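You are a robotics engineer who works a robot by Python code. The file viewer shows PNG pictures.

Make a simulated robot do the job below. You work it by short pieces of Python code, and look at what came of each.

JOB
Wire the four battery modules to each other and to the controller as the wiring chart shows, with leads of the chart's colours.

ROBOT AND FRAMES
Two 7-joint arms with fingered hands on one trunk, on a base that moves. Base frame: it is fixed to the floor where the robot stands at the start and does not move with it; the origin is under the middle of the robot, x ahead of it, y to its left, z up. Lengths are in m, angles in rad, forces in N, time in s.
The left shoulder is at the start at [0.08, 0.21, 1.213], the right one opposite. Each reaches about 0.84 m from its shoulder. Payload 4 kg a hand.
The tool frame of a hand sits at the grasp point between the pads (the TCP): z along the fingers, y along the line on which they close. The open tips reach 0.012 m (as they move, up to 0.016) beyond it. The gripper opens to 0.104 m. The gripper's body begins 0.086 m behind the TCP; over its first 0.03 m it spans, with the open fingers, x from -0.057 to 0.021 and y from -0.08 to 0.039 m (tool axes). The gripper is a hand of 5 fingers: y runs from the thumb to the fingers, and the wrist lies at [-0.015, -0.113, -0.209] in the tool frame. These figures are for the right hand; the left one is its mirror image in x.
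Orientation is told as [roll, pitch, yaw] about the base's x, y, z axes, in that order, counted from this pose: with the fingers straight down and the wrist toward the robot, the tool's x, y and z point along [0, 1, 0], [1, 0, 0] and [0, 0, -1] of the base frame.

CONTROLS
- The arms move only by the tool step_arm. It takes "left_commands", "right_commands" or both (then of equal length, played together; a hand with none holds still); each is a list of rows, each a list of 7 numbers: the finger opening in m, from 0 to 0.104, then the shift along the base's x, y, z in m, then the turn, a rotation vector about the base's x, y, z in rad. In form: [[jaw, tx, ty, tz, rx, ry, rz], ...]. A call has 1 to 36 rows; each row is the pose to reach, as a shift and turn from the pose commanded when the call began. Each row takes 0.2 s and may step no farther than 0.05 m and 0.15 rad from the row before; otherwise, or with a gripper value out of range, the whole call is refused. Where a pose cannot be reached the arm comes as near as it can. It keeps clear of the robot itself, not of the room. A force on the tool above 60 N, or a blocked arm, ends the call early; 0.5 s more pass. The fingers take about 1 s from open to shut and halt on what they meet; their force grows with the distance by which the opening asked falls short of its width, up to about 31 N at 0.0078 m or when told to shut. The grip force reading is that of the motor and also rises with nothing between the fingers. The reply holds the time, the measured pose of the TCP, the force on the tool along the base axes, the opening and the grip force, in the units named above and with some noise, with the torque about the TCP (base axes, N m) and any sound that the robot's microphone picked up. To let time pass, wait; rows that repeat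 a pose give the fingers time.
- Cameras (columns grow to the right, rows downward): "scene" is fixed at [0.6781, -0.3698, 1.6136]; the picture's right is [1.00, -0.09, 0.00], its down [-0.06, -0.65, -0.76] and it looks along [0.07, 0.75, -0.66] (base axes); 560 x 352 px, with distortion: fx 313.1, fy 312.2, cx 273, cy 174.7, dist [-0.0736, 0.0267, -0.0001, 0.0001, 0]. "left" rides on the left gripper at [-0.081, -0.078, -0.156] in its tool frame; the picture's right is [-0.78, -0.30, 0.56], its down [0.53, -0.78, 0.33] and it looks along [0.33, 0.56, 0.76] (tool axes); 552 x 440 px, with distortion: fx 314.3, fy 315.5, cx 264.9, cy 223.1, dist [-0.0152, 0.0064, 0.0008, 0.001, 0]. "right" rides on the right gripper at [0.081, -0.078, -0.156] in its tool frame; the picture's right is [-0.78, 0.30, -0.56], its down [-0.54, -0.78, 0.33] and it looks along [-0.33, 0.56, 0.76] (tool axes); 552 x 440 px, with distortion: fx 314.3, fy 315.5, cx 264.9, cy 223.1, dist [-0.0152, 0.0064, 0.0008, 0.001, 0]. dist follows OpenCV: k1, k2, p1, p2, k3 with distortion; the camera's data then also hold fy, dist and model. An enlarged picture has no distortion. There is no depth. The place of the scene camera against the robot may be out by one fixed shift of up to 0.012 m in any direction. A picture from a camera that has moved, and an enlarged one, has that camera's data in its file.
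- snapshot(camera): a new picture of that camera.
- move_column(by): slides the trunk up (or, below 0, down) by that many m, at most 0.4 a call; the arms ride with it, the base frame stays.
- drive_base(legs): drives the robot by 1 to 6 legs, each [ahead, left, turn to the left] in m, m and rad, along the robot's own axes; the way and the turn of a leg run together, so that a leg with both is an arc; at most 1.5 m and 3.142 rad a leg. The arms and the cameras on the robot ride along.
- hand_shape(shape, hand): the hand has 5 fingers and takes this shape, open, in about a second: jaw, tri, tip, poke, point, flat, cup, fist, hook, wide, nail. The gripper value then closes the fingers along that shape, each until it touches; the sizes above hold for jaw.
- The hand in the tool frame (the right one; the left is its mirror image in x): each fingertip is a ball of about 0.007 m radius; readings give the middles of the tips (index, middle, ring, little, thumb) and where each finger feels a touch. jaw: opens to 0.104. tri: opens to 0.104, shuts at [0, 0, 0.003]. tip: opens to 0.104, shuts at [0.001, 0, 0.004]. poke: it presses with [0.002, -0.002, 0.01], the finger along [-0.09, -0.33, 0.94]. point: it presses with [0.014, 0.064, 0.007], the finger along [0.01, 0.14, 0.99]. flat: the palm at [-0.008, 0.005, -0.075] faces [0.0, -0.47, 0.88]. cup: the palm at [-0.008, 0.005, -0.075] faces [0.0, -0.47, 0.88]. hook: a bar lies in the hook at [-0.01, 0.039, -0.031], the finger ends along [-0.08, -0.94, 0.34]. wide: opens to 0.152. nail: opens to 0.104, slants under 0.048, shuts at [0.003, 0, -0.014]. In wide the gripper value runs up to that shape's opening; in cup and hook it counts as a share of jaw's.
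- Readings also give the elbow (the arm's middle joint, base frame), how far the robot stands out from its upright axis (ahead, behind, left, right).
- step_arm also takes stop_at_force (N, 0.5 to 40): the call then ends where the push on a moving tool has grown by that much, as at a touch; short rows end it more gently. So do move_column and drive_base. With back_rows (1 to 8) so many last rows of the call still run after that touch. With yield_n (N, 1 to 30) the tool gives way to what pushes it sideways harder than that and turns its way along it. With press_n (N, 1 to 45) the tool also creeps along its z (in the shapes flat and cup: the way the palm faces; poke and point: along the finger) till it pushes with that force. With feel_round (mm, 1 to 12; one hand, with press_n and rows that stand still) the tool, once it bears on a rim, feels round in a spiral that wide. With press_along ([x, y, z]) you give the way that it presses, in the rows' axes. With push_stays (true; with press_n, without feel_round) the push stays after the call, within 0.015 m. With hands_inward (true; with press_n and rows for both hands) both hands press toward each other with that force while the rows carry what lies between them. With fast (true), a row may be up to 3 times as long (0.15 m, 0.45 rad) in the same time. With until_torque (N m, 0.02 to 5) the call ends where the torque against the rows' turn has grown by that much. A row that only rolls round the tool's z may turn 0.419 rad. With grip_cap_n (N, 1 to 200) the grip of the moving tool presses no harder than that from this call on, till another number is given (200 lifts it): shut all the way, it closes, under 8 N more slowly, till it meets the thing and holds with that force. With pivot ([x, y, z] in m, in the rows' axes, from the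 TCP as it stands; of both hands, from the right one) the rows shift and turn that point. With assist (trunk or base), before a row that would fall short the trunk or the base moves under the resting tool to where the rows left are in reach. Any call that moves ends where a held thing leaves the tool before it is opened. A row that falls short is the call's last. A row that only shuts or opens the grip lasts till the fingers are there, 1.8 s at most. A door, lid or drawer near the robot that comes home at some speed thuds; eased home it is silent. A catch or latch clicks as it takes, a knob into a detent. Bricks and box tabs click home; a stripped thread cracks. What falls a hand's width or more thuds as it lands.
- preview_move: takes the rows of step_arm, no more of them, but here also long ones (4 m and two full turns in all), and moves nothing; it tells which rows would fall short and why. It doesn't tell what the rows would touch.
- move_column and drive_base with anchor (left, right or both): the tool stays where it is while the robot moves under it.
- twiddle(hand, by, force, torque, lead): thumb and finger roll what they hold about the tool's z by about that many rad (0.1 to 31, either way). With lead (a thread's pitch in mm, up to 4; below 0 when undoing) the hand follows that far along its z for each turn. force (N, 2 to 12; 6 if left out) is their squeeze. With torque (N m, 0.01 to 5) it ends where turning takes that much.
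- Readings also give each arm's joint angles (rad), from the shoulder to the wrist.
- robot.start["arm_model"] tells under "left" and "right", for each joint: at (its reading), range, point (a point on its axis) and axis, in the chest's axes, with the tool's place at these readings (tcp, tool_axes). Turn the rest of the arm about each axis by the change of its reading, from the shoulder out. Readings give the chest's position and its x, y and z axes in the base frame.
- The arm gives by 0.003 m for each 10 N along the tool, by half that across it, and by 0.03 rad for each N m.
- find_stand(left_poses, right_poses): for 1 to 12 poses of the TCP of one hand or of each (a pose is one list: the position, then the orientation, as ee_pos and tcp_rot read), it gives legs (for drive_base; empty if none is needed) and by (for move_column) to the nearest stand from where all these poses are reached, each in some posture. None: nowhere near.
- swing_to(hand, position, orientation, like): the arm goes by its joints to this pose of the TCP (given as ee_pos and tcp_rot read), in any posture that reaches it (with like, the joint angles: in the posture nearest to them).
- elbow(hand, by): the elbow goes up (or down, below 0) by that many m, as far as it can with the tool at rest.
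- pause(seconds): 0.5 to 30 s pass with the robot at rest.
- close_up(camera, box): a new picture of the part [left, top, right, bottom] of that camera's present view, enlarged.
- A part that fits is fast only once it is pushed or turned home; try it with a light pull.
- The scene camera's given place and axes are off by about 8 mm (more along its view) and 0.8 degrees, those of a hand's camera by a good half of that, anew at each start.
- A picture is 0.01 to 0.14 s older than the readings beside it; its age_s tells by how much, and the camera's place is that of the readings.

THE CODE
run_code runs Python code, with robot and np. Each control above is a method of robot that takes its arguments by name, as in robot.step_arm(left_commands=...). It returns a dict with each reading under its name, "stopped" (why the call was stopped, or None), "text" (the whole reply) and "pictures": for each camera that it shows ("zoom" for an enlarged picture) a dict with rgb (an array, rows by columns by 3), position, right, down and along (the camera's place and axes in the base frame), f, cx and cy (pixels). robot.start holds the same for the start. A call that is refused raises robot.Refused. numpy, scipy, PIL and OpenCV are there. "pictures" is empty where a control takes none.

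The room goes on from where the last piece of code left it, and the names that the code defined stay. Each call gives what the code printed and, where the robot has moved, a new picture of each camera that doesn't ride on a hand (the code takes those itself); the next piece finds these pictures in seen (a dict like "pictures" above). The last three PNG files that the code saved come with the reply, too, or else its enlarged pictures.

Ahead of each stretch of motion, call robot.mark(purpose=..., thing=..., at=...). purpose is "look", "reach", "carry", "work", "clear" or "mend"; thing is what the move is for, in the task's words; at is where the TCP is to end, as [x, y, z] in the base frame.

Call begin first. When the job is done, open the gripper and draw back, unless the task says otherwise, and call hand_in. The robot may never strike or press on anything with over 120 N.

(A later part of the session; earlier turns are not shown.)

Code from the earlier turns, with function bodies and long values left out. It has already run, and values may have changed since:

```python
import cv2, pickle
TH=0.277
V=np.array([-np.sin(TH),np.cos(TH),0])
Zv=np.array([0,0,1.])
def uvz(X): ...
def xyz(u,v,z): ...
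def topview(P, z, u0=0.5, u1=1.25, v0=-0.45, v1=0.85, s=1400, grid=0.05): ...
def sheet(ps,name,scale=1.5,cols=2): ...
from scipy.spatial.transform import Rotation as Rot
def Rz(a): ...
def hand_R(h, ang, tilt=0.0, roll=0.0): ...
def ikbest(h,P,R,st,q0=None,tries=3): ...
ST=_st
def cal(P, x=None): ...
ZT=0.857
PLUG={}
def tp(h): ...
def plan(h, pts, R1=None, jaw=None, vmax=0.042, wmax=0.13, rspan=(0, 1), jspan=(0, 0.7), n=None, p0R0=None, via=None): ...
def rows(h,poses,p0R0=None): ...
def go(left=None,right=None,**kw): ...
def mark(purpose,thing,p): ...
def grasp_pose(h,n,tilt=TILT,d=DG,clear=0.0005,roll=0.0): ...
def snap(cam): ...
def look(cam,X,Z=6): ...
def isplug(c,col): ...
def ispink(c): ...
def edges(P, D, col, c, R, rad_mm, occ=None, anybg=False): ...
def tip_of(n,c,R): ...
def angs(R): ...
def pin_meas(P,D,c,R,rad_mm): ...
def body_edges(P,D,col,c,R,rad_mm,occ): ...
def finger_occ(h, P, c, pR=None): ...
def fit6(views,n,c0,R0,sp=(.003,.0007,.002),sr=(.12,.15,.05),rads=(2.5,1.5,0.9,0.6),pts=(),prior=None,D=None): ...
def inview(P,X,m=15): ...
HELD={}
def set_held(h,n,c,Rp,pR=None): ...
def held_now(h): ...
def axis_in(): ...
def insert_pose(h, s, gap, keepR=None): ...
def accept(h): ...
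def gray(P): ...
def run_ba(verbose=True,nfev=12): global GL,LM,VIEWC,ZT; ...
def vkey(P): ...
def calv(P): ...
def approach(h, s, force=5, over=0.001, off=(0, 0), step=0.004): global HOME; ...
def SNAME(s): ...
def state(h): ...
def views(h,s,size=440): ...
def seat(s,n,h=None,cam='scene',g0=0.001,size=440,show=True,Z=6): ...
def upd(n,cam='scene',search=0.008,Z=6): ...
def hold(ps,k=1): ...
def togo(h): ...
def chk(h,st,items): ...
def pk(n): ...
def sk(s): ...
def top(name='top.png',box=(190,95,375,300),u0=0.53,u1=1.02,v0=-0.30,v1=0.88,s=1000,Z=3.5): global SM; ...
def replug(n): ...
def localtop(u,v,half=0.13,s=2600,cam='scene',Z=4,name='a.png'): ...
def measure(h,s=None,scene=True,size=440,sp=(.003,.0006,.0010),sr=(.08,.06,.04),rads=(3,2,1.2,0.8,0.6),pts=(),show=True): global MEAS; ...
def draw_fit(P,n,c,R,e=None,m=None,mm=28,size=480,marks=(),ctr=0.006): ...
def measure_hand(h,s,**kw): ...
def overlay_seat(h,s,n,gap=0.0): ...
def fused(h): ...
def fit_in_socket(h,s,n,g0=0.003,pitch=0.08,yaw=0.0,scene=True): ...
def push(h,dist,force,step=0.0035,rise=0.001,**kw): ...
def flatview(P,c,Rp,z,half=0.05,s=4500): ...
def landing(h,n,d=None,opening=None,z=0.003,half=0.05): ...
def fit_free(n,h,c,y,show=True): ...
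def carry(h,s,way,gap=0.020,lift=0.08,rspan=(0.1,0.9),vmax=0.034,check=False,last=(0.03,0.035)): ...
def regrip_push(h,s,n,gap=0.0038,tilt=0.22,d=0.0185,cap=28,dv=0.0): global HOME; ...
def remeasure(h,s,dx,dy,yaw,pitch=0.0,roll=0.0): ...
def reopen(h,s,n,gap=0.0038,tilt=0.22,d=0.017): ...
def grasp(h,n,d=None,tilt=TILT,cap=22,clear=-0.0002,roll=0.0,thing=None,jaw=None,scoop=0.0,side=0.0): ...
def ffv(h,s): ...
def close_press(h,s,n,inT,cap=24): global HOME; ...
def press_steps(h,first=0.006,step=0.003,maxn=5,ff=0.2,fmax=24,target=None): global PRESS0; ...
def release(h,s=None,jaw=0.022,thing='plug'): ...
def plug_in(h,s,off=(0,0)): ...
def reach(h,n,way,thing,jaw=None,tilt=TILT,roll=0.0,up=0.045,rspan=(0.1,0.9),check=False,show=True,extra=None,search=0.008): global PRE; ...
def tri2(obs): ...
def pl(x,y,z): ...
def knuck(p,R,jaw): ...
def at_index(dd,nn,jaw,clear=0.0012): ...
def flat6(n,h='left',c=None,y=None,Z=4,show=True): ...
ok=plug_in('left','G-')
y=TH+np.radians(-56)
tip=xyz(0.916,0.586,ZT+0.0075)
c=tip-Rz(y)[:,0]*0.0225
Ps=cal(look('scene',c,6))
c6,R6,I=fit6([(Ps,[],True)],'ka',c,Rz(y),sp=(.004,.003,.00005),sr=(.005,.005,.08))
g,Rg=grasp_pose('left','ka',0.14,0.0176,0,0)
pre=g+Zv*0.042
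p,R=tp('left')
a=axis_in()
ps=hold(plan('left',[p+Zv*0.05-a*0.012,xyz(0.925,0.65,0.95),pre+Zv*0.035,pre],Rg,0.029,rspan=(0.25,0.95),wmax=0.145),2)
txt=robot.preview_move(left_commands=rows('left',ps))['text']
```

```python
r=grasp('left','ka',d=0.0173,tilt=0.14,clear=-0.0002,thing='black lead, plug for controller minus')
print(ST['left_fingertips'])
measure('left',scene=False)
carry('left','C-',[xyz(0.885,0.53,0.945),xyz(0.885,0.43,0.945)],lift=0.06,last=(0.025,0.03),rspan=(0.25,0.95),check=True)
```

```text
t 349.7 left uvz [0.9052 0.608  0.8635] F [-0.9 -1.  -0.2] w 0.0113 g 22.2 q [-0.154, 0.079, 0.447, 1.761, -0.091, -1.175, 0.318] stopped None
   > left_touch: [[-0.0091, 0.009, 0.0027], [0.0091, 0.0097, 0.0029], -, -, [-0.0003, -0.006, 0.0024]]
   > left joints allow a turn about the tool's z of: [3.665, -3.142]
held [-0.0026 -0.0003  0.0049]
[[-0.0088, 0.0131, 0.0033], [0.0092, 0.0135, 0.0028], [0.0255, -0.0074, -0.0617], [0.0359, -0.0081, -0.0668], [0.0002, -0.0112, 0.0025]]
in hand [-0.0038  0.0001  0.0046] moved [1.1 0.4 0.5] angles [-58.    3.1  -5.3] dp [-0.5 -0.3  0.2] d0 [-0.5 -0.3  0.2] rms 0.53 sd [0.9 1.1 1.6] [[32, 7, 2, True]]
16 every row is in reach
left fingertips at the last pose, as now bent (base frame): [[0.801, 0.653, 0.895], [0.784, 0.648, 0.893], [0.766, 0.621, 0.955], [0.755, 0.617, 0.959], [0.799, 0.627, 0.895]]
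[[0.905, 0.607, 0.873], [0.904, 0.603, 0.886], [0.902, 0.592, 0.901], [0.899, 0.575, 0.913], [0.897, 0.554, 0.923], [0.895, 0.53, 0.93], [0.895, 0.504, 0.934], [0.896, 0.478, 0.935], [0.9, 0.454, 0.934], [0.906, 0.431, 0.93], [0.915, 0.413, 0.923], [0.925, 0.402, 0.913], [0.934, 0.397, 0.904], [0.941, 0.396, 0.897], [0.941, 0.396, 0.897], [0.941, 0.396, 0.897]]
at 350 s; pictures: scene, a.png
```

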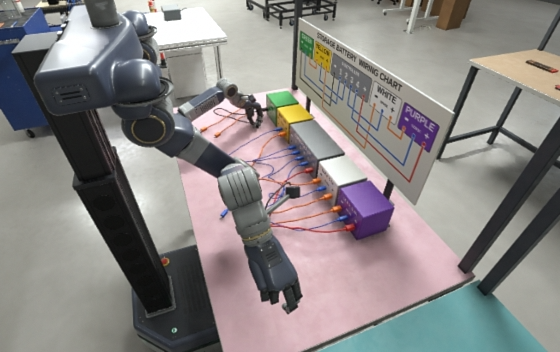

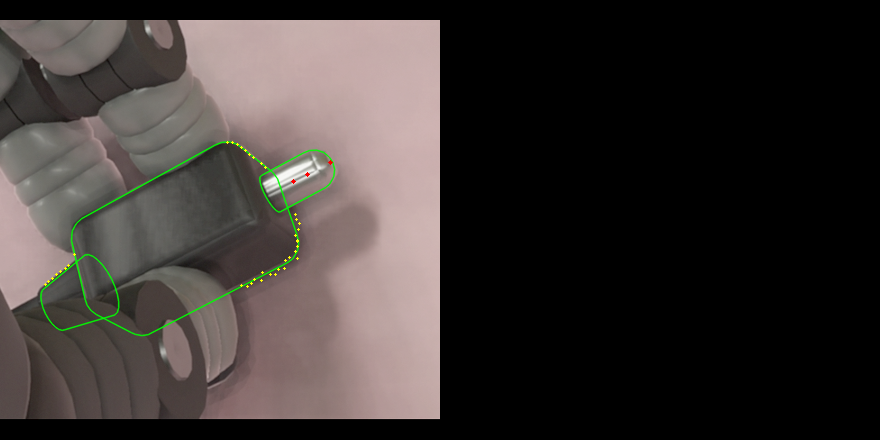

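```python
HELD['left']['c']=np.array([-0.0034,0.0003,0.0046])
r=carry('left','C-',[xyz(0.885,0.53,0.945),xyz(0.885,0.43,0.945)],lift=0.06,last=(0.025,0.03),rspan=(0.25,0.95),vmax=0.026)
print(ST['left_fingertips'])
localtop(0.80,0.60,0.2,1800,name='b.png')
```

```text
t 353.8 left uvz [0.9391 0.3946 0.8967] F [1.2 0.9 0.2] w 0.0112 g 21.9 q [-0.646, 0.627, 0.194, 1.169, -0.794, -1.913, 1.888] stopped None
   > left_touch: [[-0.0085, 0.009, 0.0033], [0.0083, 0.0097, 0.0033], -, -, [-0.0001, -0.0064, 0.0026]]
   > left joints allow a turn about the tool's z of: [5.236, -1.396]
in hand [-0.0038  0.0002  0.0048] moved [ 0.4 -0.1 -0.2] angles [0.1 0.  0.2] dp [-0.6  0.3  0.8] d0 [-0.2  0.   0.7] rms 0.15 sd [0.4 0.8 0.8] [[43, 8, 2, True], [27, 6, 1, True]]
tip - socket (uvz, mm) [-20.9  -1.1   1.7]
[[-0.0088, 0.0131, 0.0033], [0.0092, 0.0135, 0.0028], [0.025, -0.0033, -0.0668], [0.0367, -0.0061, -0.0706], [0.0002, -0.0112, 0.0025]]
at 354 s; pictures: scene, a.png, b.png
```

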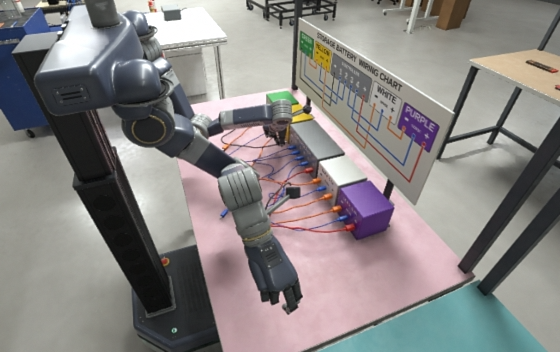

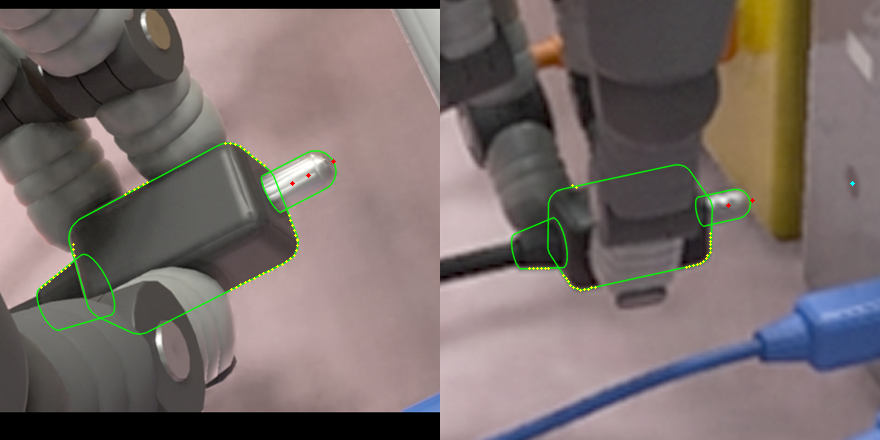

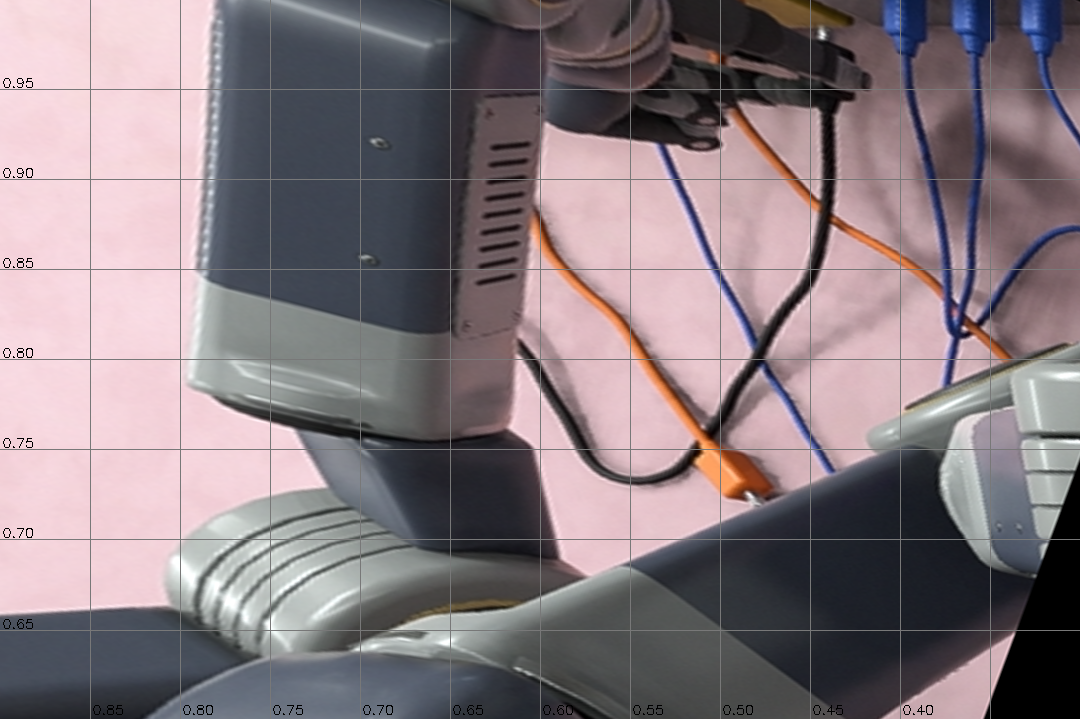

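```python
ok=plug_in('left','C-');print(ok)
overlay_seat('left','C-','ka')
```

```text
t 356.3 left uvz [0.9647 0.3959 0.8945] F [-1.4  1.1 -0.3] w 0.0112 g 21.8 q [-0.606, 0.7, 0.195, 1.049, -0.798, -1.859, 1.899] stopped stopped in row 9 (left hand): the force on the tool changed by as much as was asked; the commanded pose now lies on the row's line, as far along as the tool got
   > left_touch: [[-0.0083, 0.0078, 0.0026], [0.0068, 0.009, 0.0033], -, -, [0.0001, -0.006, 0.0023]]
   > left joints allow a turn about the tool's z of: [5.061, -1.222]
   > stopped in row 9 (left hand): the force on the tool changed by as much as was asked; the commanded pose now lies on the row's line, as far along as the tool got
   to home (uvz, mm) [ 4.9 -0.9  0.3]
 cmd 10 moved [ 7.5 -1.1  1.1] F [-9.7  2.7  0.4] T [0.   0.04 0.05] tips x [-0.0076, 0.0072, 0.001] SNAP
True
at 357 s; pictures: scene, a.png
```

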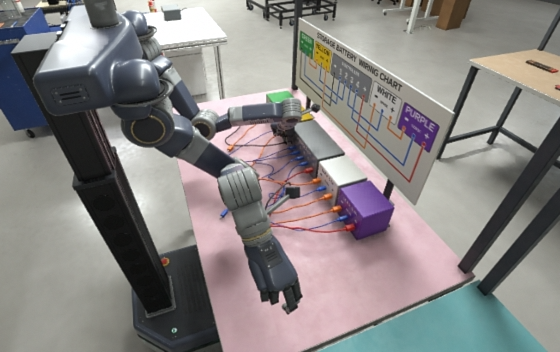

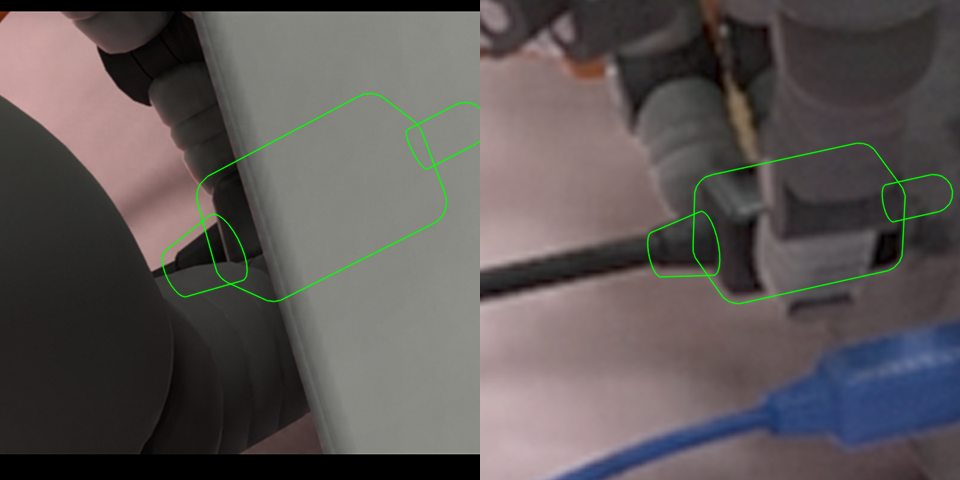

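```python
r=release('left','C-',jaw=0.022,thing='black lead, plug in controller minus')
P=localtop(0.76,0.50,0.2,1800)
Ps=cal(look('scene',xyz(0.75,0.53,ZT),6));Pr=snap('right');Pl=snap('left')
sheet([Ps,Pr,Pl],'b.png',1.2,2)
```

```text
t 359.1 left uvz [0.966  0.3949 0.8961] F [-0.4 -0.6  0.3] w 0.0212 g 0.1 q [-0.606, 0.703, 0.194, 1.047, -0.798, -1.859, 1.901] stopped None
   > left joints allow a turn about the tool's z of: [5.061, -1.222]
at 359 s; pictures: scene, a.png, b.png
```

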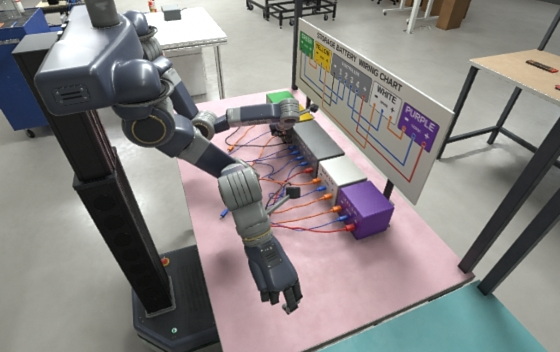

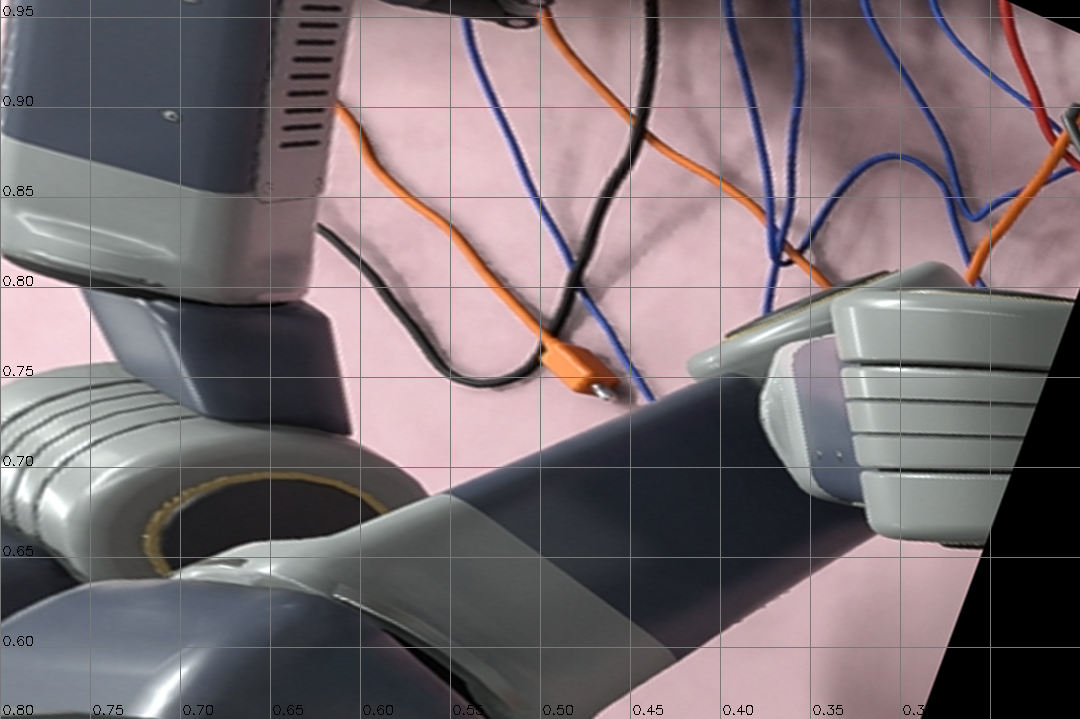

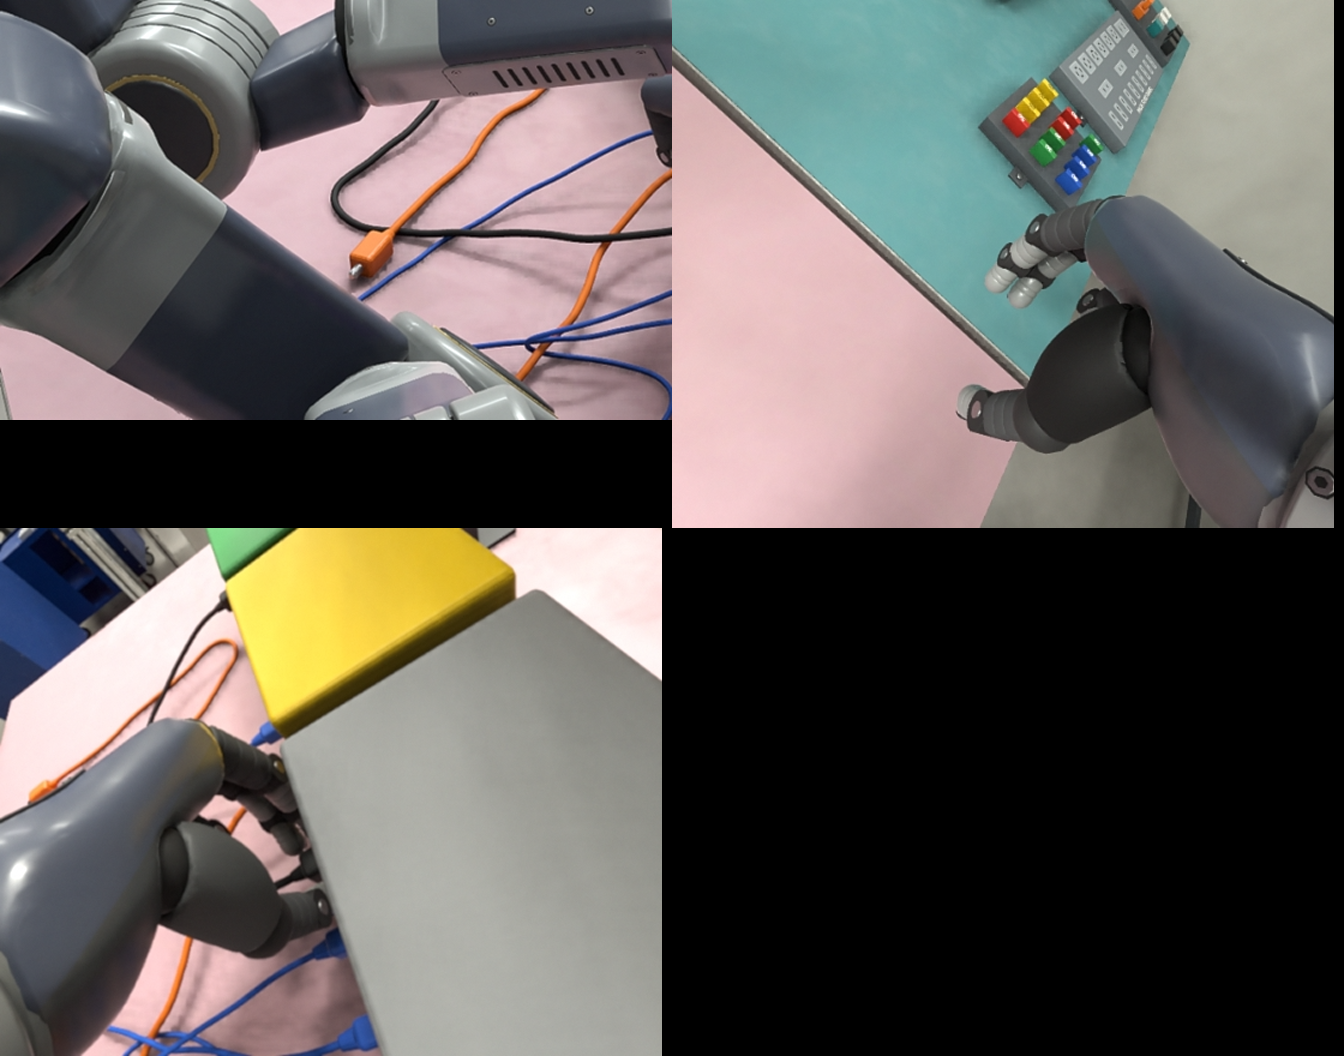

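```python
P=cal(look('left',xyz(0.82,0.62,ZT),2.2))
im=topview(P,ZT+0.005,0.62,1.0,0.42,0.82,2000,0.05)
sheet([im,cv2.resize(P['rgb'],None,fx=1.6,fy=1.6,interpolation=cv2.INTER_CUBIC)],'a.png',1,2)
```

```text
at 359 s; pictures: a.png
```

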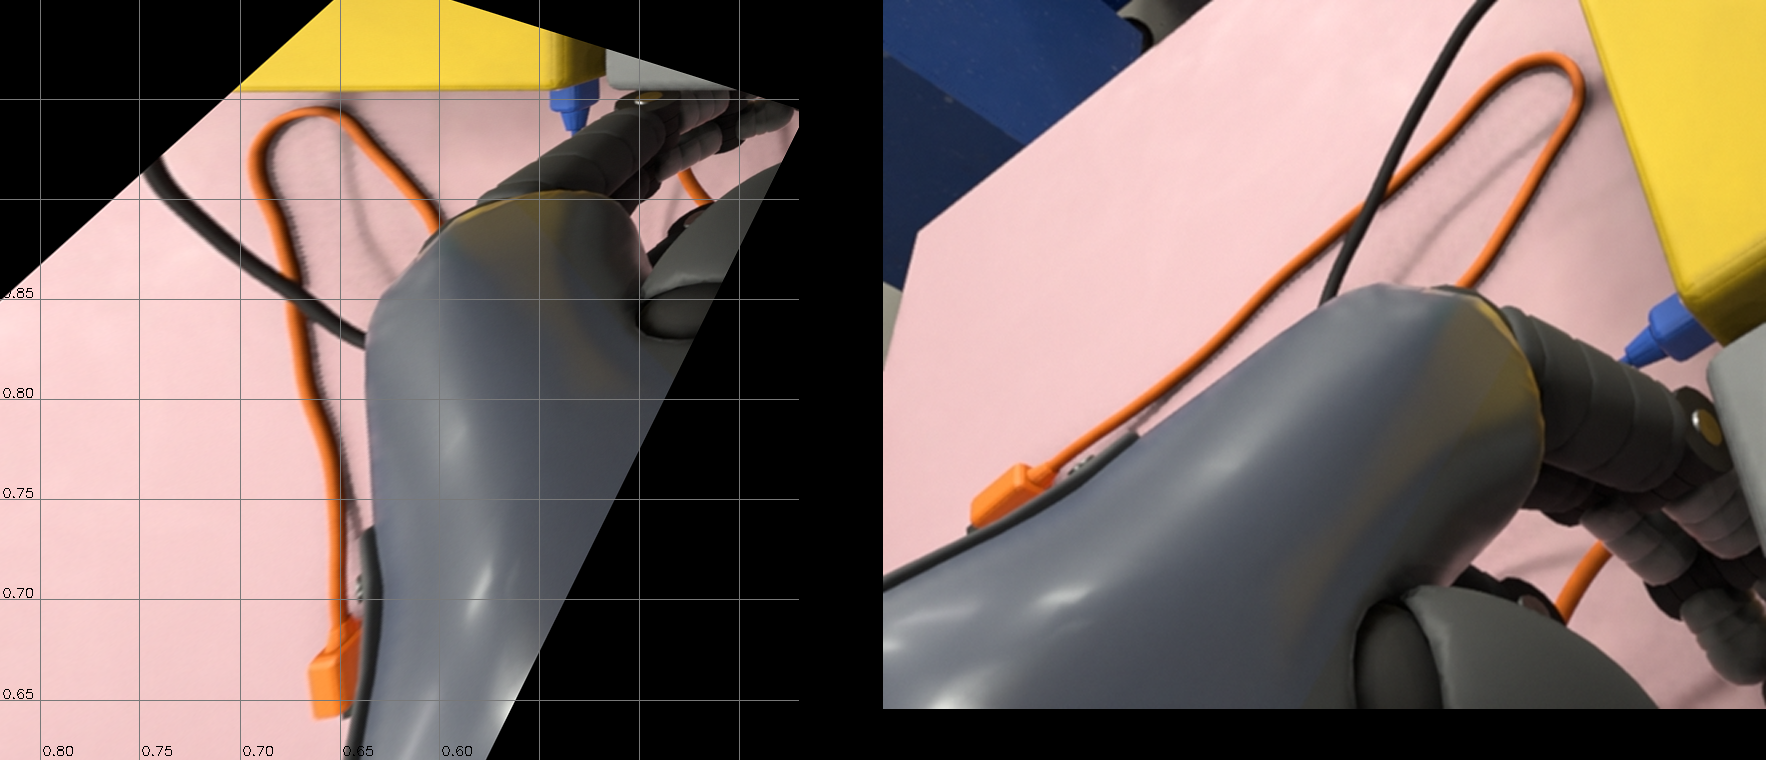

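```python
y=TH+np.radians(-133);c=xyz(0.756,0.479,ZT+0.0075);PLUG['o1b']=(c,y);Ps=upd('o1b',search=0.008);c,y=PLUG['o1b']
c6,R6,I=fit6([(Ps,[],True)],'o1b',c,Rz(y),sp=(.004,.004,.001),sr=(.2,.1,.2));print(uvz(c6),angs(R6),I['rms'])
e,m=I['E'][0][1:3];sheet([draw_fit(Ps,'o1b',c6,R6,e,m,mm=50,size=500)],'a.png',1,1)
p,R=tp('left');a=axis_in()
reach('left','o1b',[p+Zv*0.08-a*0.015,xyz(0.85,0.45,0.99)],'orange lead, plug for green plus',jaw=0.024,tilt=0.12,check=True)
```

```text
o1b scene [0.7544 0.4765 0.8588] -132.3 shift [-1.6 -2.5] err 0.08
[0.7546 0.477  0.8589] [-133.1   -1.3   -0.2] 0.25
29 every row is in reach
left fingertips at the last pose, as now bent (base frame): [[0.608, 0.653, 0.906], [0.616, 0.668, 0.904], [0.604, 0.701, 0.965], [0.611, 0.712, 0.969], [0.58, 0.677, 0.906]]
[[0.965, 0.395, 0.9], [0.963, 0.395, 0.906], [0.961, 0.396, 0.913], [0.957, 0.397, 0.92], [0.952, 0.399, 0.928], [0.946, 0.401, 0.936], [0.938, 0.405, 0.944], [0.929, 0.409, 0.95], [0.919, 0.413, 0.956], [0.907, 0.418, 0.961], [0.896, 0.424, 0.965], [0.883, 0.429, 0.968], [0.87, 0.435, 0.969], [0.857, 0.44, 0.97], [0.844, 0.446, 0.97], [0.832, 0.451, 0.969], [0.819, 0.456, 0.966], [0.807, 0.461, 0.963], [0.796, 0.466, 0.959], [0.786, 0.469, 0.954], [0.777, 0.473, 0.947], [0.77, 0.475, 0.94], [0.764, 0.477, 0.933], [0.761, 0.479, 0.926], [0.758, 0.479, 0.919], [0.758, 0.48, 0.913], [0.757, 0.48, 0.908], [0.757, 0.48, 0.908], [0.757, 0.48, 0.908]]
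at 359 s; pictures: scene, a.png
```

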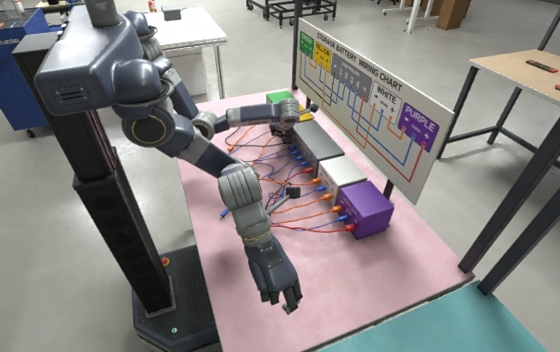

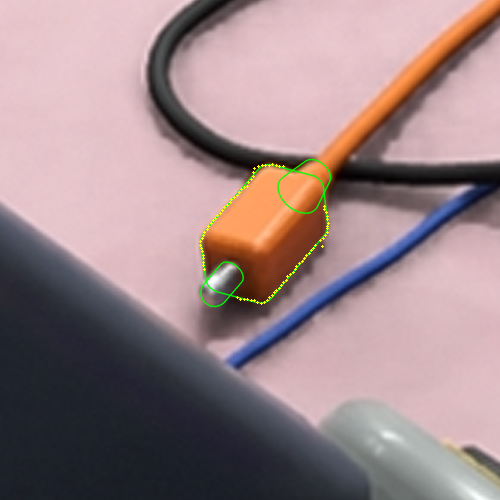

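```python
p,R=tp('left');a=axis_in()
r=reach('left','o1b',[p+Zv*0.08-a*0.015,xyz(0.85,0.45,0.99)],'orange lead, plug for green plus',jaw=0.024,tilt=0.13,up=0.035,show=False)
im=[seat('C-','ka',show=False,size=400),seat('G-','kb',show=False,size=400),seat('C1','b2a',show=False,size=400)];sheet(im,'b.png',1,3)
top('c.png',box=(190,90,330,230),u0=0.53,u1=1.02,v0=0.05,v1=0.85,s=1500,Z=4)
landing('left','o1b',d=0.0173)
```

```text
t 365.0 left uvz [0.7579 0.4799 0.8987] F [0.7 0.9 0.3] w 0.0232 g 0.1 q [-0.12, -0.169, 0.464, 2.082, 0.691, -1.653, -0.864] stopped None
   > left joints allow a turn about the tool's z of: [0.524, -1.745]
o1b left [0.7546 0.4772 0.8588] -134.7 shift [0.1 0.6] err 0.12
C- gap mm -0.9 side [-0.  -0.4] [ 0.6 -0.2 -1.7] 0.24 [[52, 12, 0, False]] [0.4 0.8 0.9]
G- gap mm -0.6 side [-0.1 -0.1] [ 0.3 -0.  -3.4] 0.16 [[58, 12, 0, False]] [0.4 0.7 0.5]
C1 gap mm -0.2 side [0.1 0.3] [ 0.2  0.1 -0.1] 0.18 [[82, 18, 0, False]] [0.3 0.6 0.5]
at 365 s; pictures: scene, b.png, c.png, a.png
```

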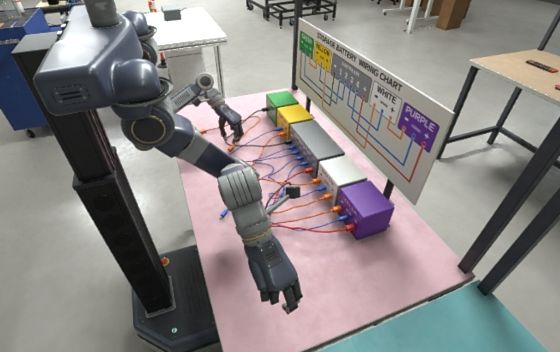

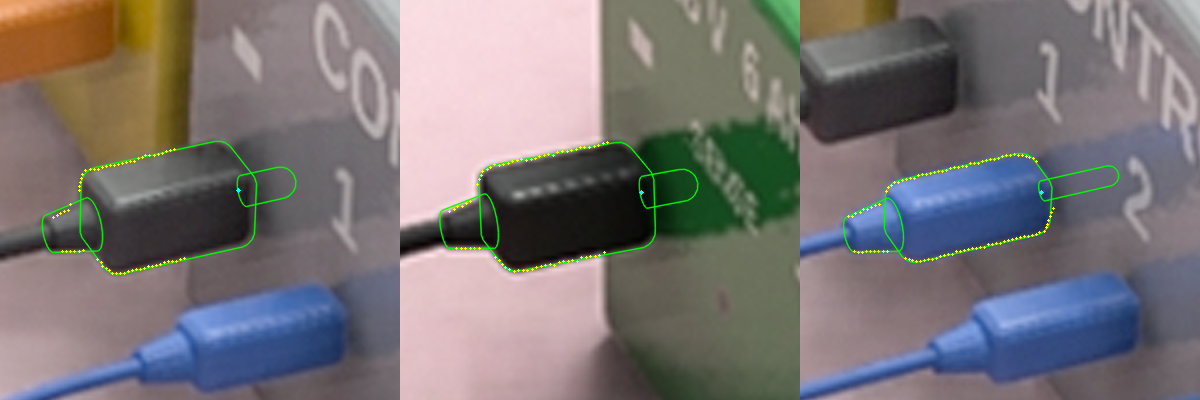

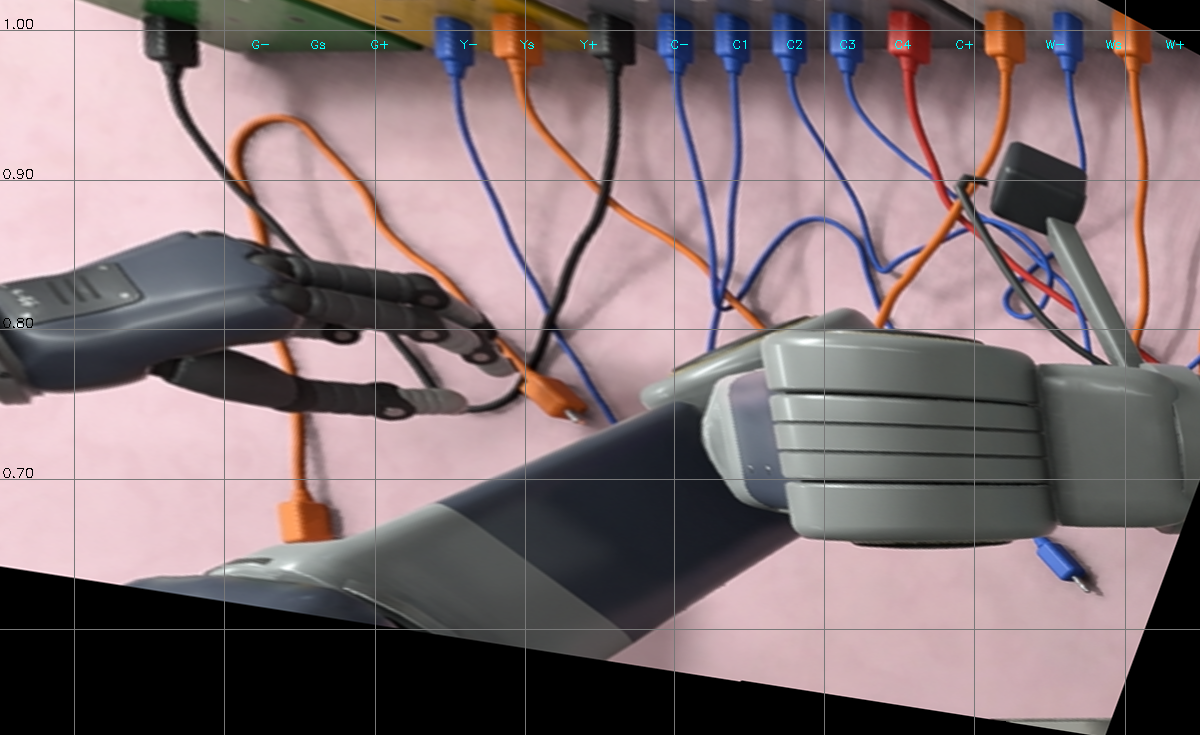

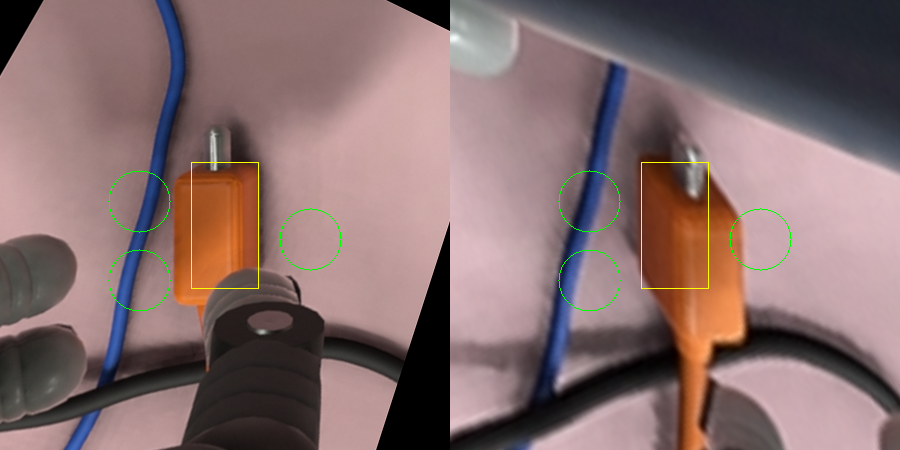

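```python
c,y=PLUG['o1b'];PLUG['o1b']=(c,TH+np.radians(-134))
r=grasp('left','o1b',d=0.0171,tilt=0.14,clear=0.0005,thing='orange lead, plug for green plus',side=-0.0025)
print(ST['left_fingertips'])
measure('left',scene=False);import shutil;shutil.copy('a.png','b.png')
c=PLUG['o1b'][0];sheet([cal(look('left',c,3)),cal(look('scene',c,6))],'a.png',1.2,2)
carry('left','G+',[xyz(0.755,0.43,0.92),xyz(0.82,0.47,0.935),xyz(0.86,0.60,0.935)],lift=0.04,last=(0.03,0.02),rspan=(0.03,0.75),check=True)
```

```text
t 367.5 left uvz [0.7562 0.4792 0.8629] F [0.3 0.3 0.3] w 0.0089 g 22.2 q [-0.126, -0.208, 0.45, 1.984, 0.71, -1.56, -0.949] stopped None
   > left_touch: [[-0.0092, 0.0082, 0.004], [0.0077, 0.0073, 0.004], -, -, [0.0, -0.0073, 0.0034]]
   > left joints allow a turn about the tool's z of: [0.524, -2.094]
held [-0.0023 -0.0003  0.0056]
[[-0.009, 0.0114, 0.0044], [0.0079, 0.0122, 0.0038], [0.025, -0.0069, -0.0631], [0.0371, -0.0077, -0.0688], [0.0002, -0.0125, 0.0028]]
in hand [-0.002  -0.0008  0.006 ] moved [-0.3 -0.5 -0.4] angles [-135.8    1.6    0.5] dp [-0.4  0.3  0.8] d0 [-0.4  0.3  0.8] rms 0.49 sd [0.9 1.  1.5] [[71, 8, 2, True]]
32 every row is in reach
left fingertips at the last pose, as now bent (base frame): [[0.746, 0.845, 0.896], [0.73, 0.841, 0.894], [0.71, 0.815, 0.958], [0.7, 0.811, 0.961], [0.744, 0.82, 0.896]]
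[[0.756, 0.479, 0.867], [0.756, 0.478, 0.872], [0.757, 0.477, 0.877], [0.757, 0.474, 0.884], [0.759, 0.471, 0.891], [0.762, 0.469, 0.898], [0.768, 0.468, 0.906], [0.776, 0.47, 0.912], [0.784, 0.475, 0.916], [0.792, 0.481, 0.92], [0.801, 0.489, 0.922], [0.809, 0.497, 0.924], [0.817, 0.505, 0.925], [0.825, 0.514, 0.926], [0.833, 0.524, 0.926], [0.841, 0.533, 0.926], [0.85, 0.542, 0.926], [0.858, 0.551, 0.926], [0.866, 0.559, 0.925], [0.874, 0.567, 0.923], [0.882, 0.574, 0.922], [0.89, 0.581, 0.92], [0.898, 0.586, 0.917], [0.906, 0.59, 0.914], [0.914, 0.593, 0.911], [0.921, 0.595, 0.908], [0.927, 0.596, 0.905], [0.932, 0.596, 0.902], [0.936, 0.597, 0.9], [0.94, 0.597, 0.898], [0.94, 0.597, 0.898], [0.94, 0.597, 0.898]]
at 368 s; pictures: scene, b.png, a.png
```

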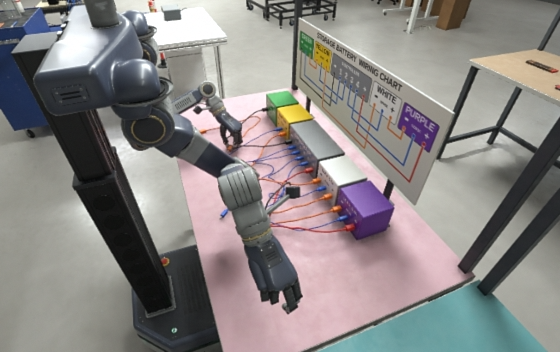

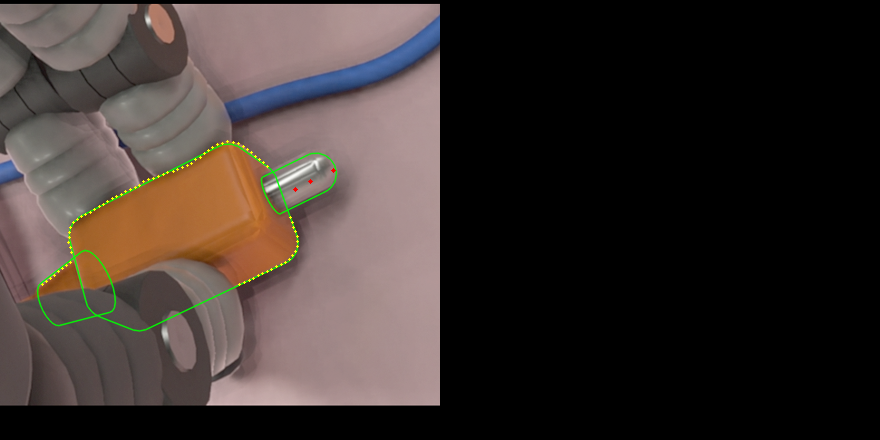

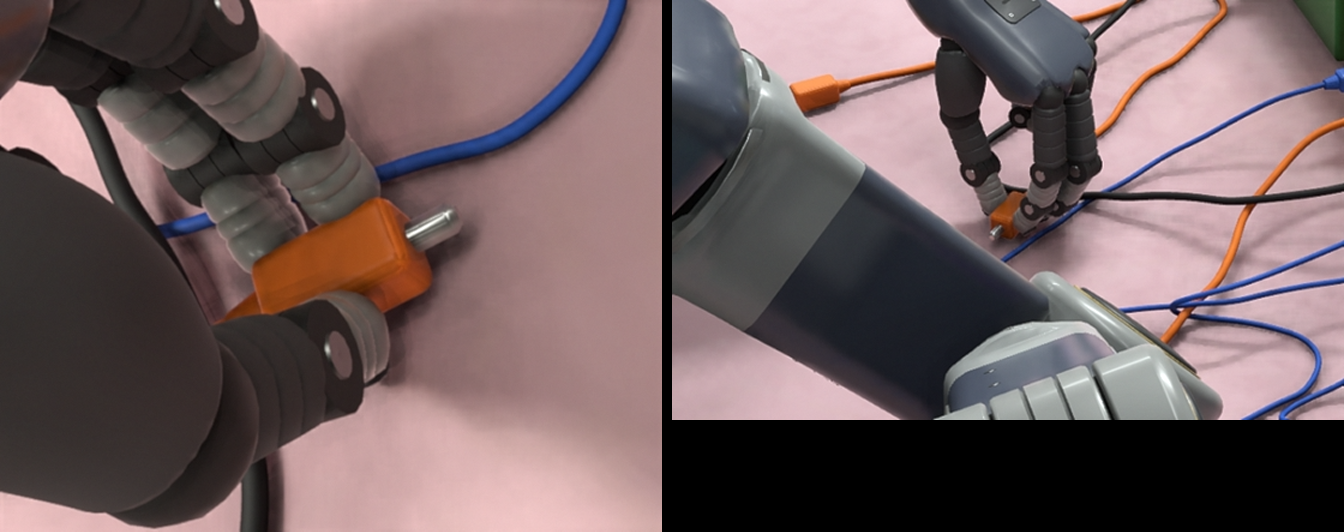

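```python
HELD['left']['c']=np.array([-0.0021,-0.0006,0.0058])
r=carry('left','G+',[xyz(0.745,0.415,0.92),xyz(0.83,0.44,0.938),xyz(0.86,0.60,0.938)],lift=0.04,last=(0.03,0.02),rspan=(0.03,0.75))
print(ST['left_fingertips'])
top('c.png',box=(190,90,330,230),u0=0.53,u1=1.02,v0=0.25,v1=0.90,s=1600,Z=4)
```

```text
t 374.0 left uvz [0.9408 0.5961 0.9005] F [-0.  -0.1  0.5] w 0.0095 g 21.6 q [-0.047, 0.436, -0.021, 1.452, -0.66, -1.751, 1.51] stopped None
   > left_touch: [[-0.0078, 0.0072, 0.004], [0.01, 0.0065, 0.003], -, -, [0.0017, -0.0088, 0.0031]]
   > left joints allow a turn about the tool's z of: [4.887, -1.92]
in hand [-0.0011 -0.001   0.0062] moved [-0.9 -0.4 -0.5] angles [ 1.1 -1.7 -0.2] dp [-1.3  0.3 -0.3] d0 [-0.2 -0.3 -0.6] rms 0.24 sd [0.4 0.9 0.8] [[63, 8, 2, True], [36, 12, 1, True]]
tip - socket (uvz, mm) [-21.4  -0.6   1.9]
[[-0.0079, 0.012, 0.0045], [0.01, 0.0112, 0.0043], [0.0244, -0.0054, -0.065], [0.0373, -0.0066, -0.0702], [0.0012, -0.0122, 0.0028]]
at 374 s; pictures: scene, a.png, c.png
```

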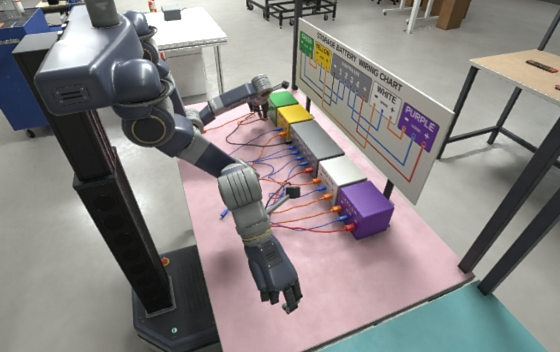

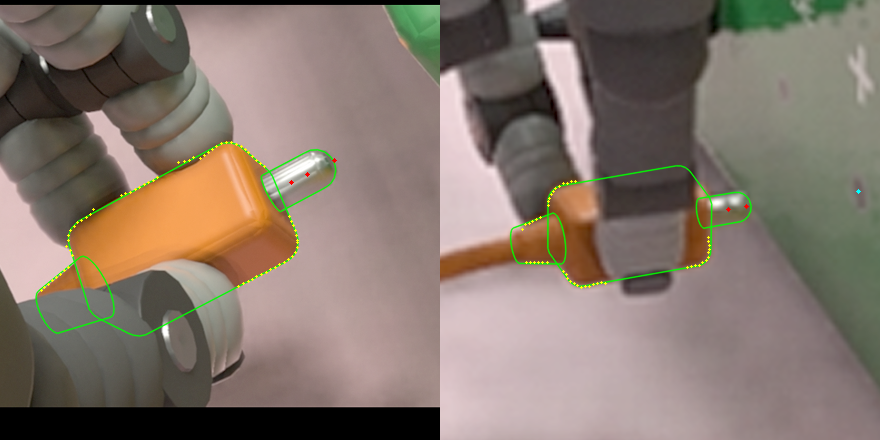

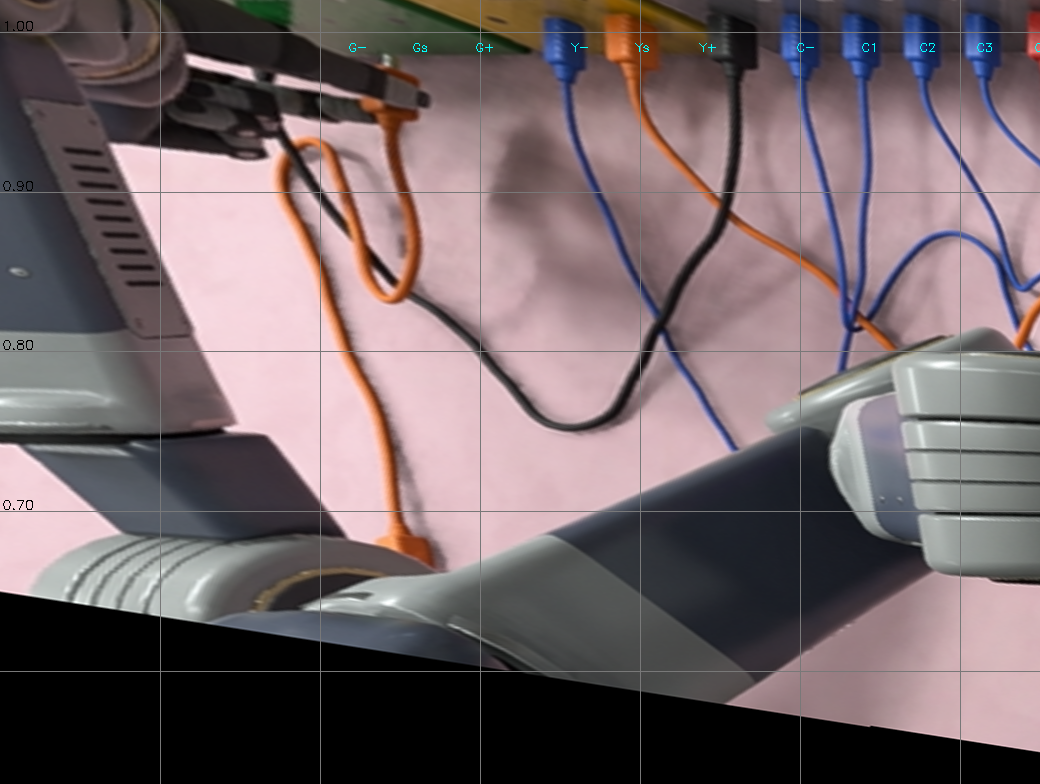

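```python
ok=plug_in('left','G+');print(ok)
overlay_seat('left','G+','o1b')
```

```text
t 376.4 left uvz [0.9661 0.5982 0.8958] F [-0.4  1.9 -0.5] w 0.0094 g 22.2 q [-0.044, 0.487, -0.016, 1.363, -0.651, -1.686, 1.539] stopped stopped in row 9 (left hand): the force on the tool changed by as much as was asked; the commanded pose now lies on the row's line, as far along as the tool got
   > left_touch: [[-0.0078, 0.0067, 0.0039], [0.0105, 0.0071, 0.0031], -, -, [0.0006, -0.0076, 0.0033]]
   > left joints allow a turn about the tool's z of: [4.538, -1.92]
   > stopped in row 9 (left hand): the force on the tool changed by as much as was asked; the commanded pose now lies on the row's line, as far along as the tool got
   to home (uvz, mm) [ 5.7 -1.2  2. ]
 cmd 11 moved [ 6.5 -0.5  0.9] F [-9.5  3.6  1.6] T [-0.01  0.05  0.08] tips x [-0.0085, 0.0109, 0.0036] SNAP
True
at 377 s; pictures: scene, a.png
```

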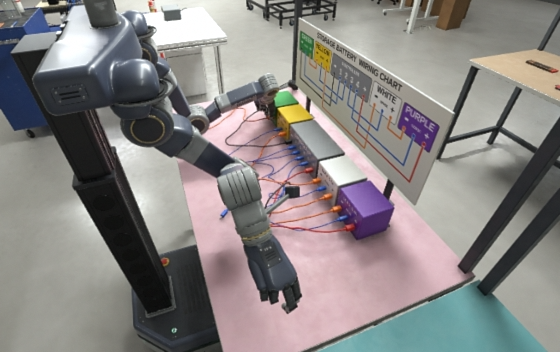

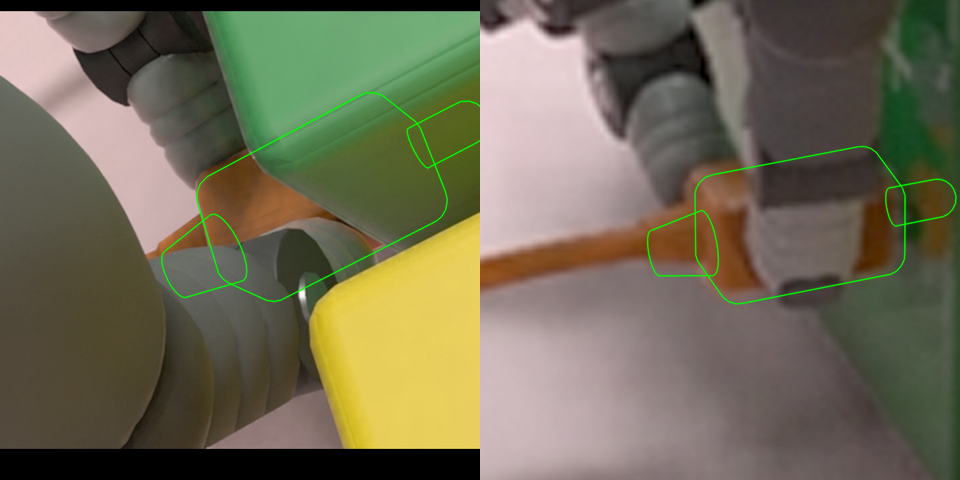

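```python
p,R=tp('left');a=axis_in();mark('work','orange lead, plug into green plus',p+a*0.002)
r=go(left=[(0.0,p+a*0.004-Zv*0.001+V*0.0002,R)]);print(uvz(np.array(r['left_ft_force'])),r['left_fingertips'],'snap' in r['text'])
overlay_seat('left','G+','o1b')
```

```text
t 378.0 left uvz [0.9737 0.5974 0.8975] F [-15.6   2.7   1.1] w 0.0095 g 21.5 q [-0.045, 0.532, -0.014, 1.299, -0.653, -1.688, 1.55] stopped None
   > left_touch: [[-0.0075, 0.0084, 0.004], [0.0112, 0.0077, 0.0025], -, -, [0.003, -0.0086, 0.0025]]
   > left joints allow a turn about the tool's z of: [4.538, -1.745]
[-15.5664   2.6583   1.1   ] [[-0.0085, 0.0113, 0.0043], [0.0109, 0.0123, 0.0038], [0.0244, -0.0054, -0.065], [0.0373, -0.0066, -0.0702], [0.0036, -0.0123, 0.0014]] False
at 378 s; pictures: scene, a.png
```

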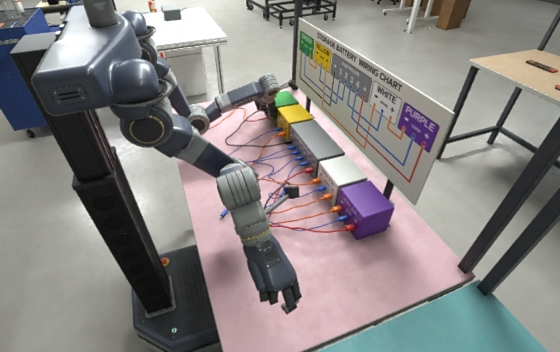

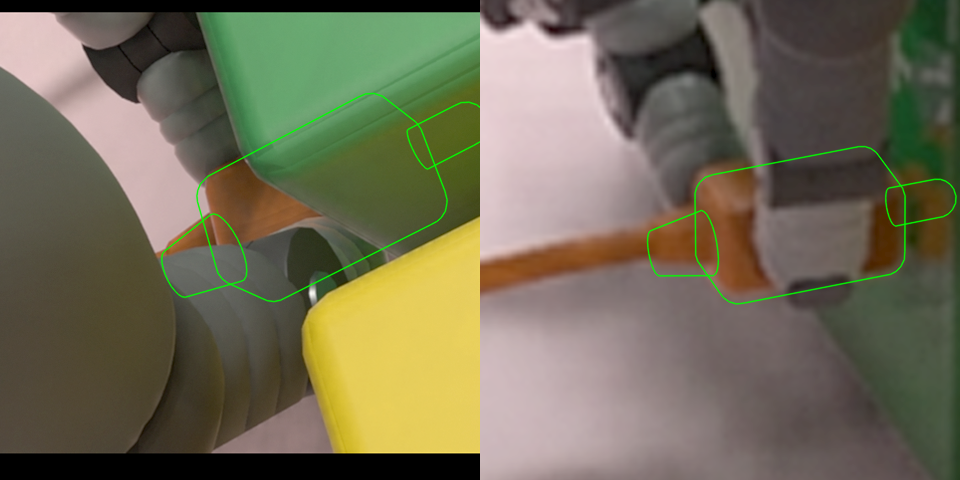

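```python
r=release('left','G+',jaw=0.025,thing='orange lead, plug in green plus')
PLUG['o1a']=(xyz(0.668,0.646,ZT+0.0075),TH+np.radians(-177))
Ps=cal(look('scene',PLUG['o1a'][0],6));sheet([draw_fit(Ps,'o1a',PLUG['o1a'][0],Rz(PLUG['o1a'][1]),mm=60,size=440),snap('left')],'a.png',1,2)
p,R=tp('left');print(np.degrees(Rot.from_matrix(grasp_pose('left','o1a',0.14,0.0173,0,0)[1]@R.T).as_rotvec()))
print(ikbest('left',PLUG['o1a'][0]+Zv*0.005,hand_R('left',np.radians(-177),0.14),(0.43,0.30,0,1.273),q0=[-0.12,-0.169,0.464,2.082,0.691,-1.653,-0.864]))
```

```text
t 379.9 left uvz [0.9674 0.597  0.897 ] F [ 1.  -0.9  0.3] w 0.0267 g 0.0 q [-0.047, 0.494, -0.014, 1.358, -0.651, -1.689, 1.538] stopped None
   > left joints allow a turn about the tool's z of: [4.538, -1.745]
[   2.0617    0.8316 -176.2485]
(array([ 1.7381,  1.3163, -2.1159,  1.6385,  1.9462, -1.2219, -1.7166]), np.float64(1.7187171741806556e-16))
at 380 s; pictures: scene, a.png
```

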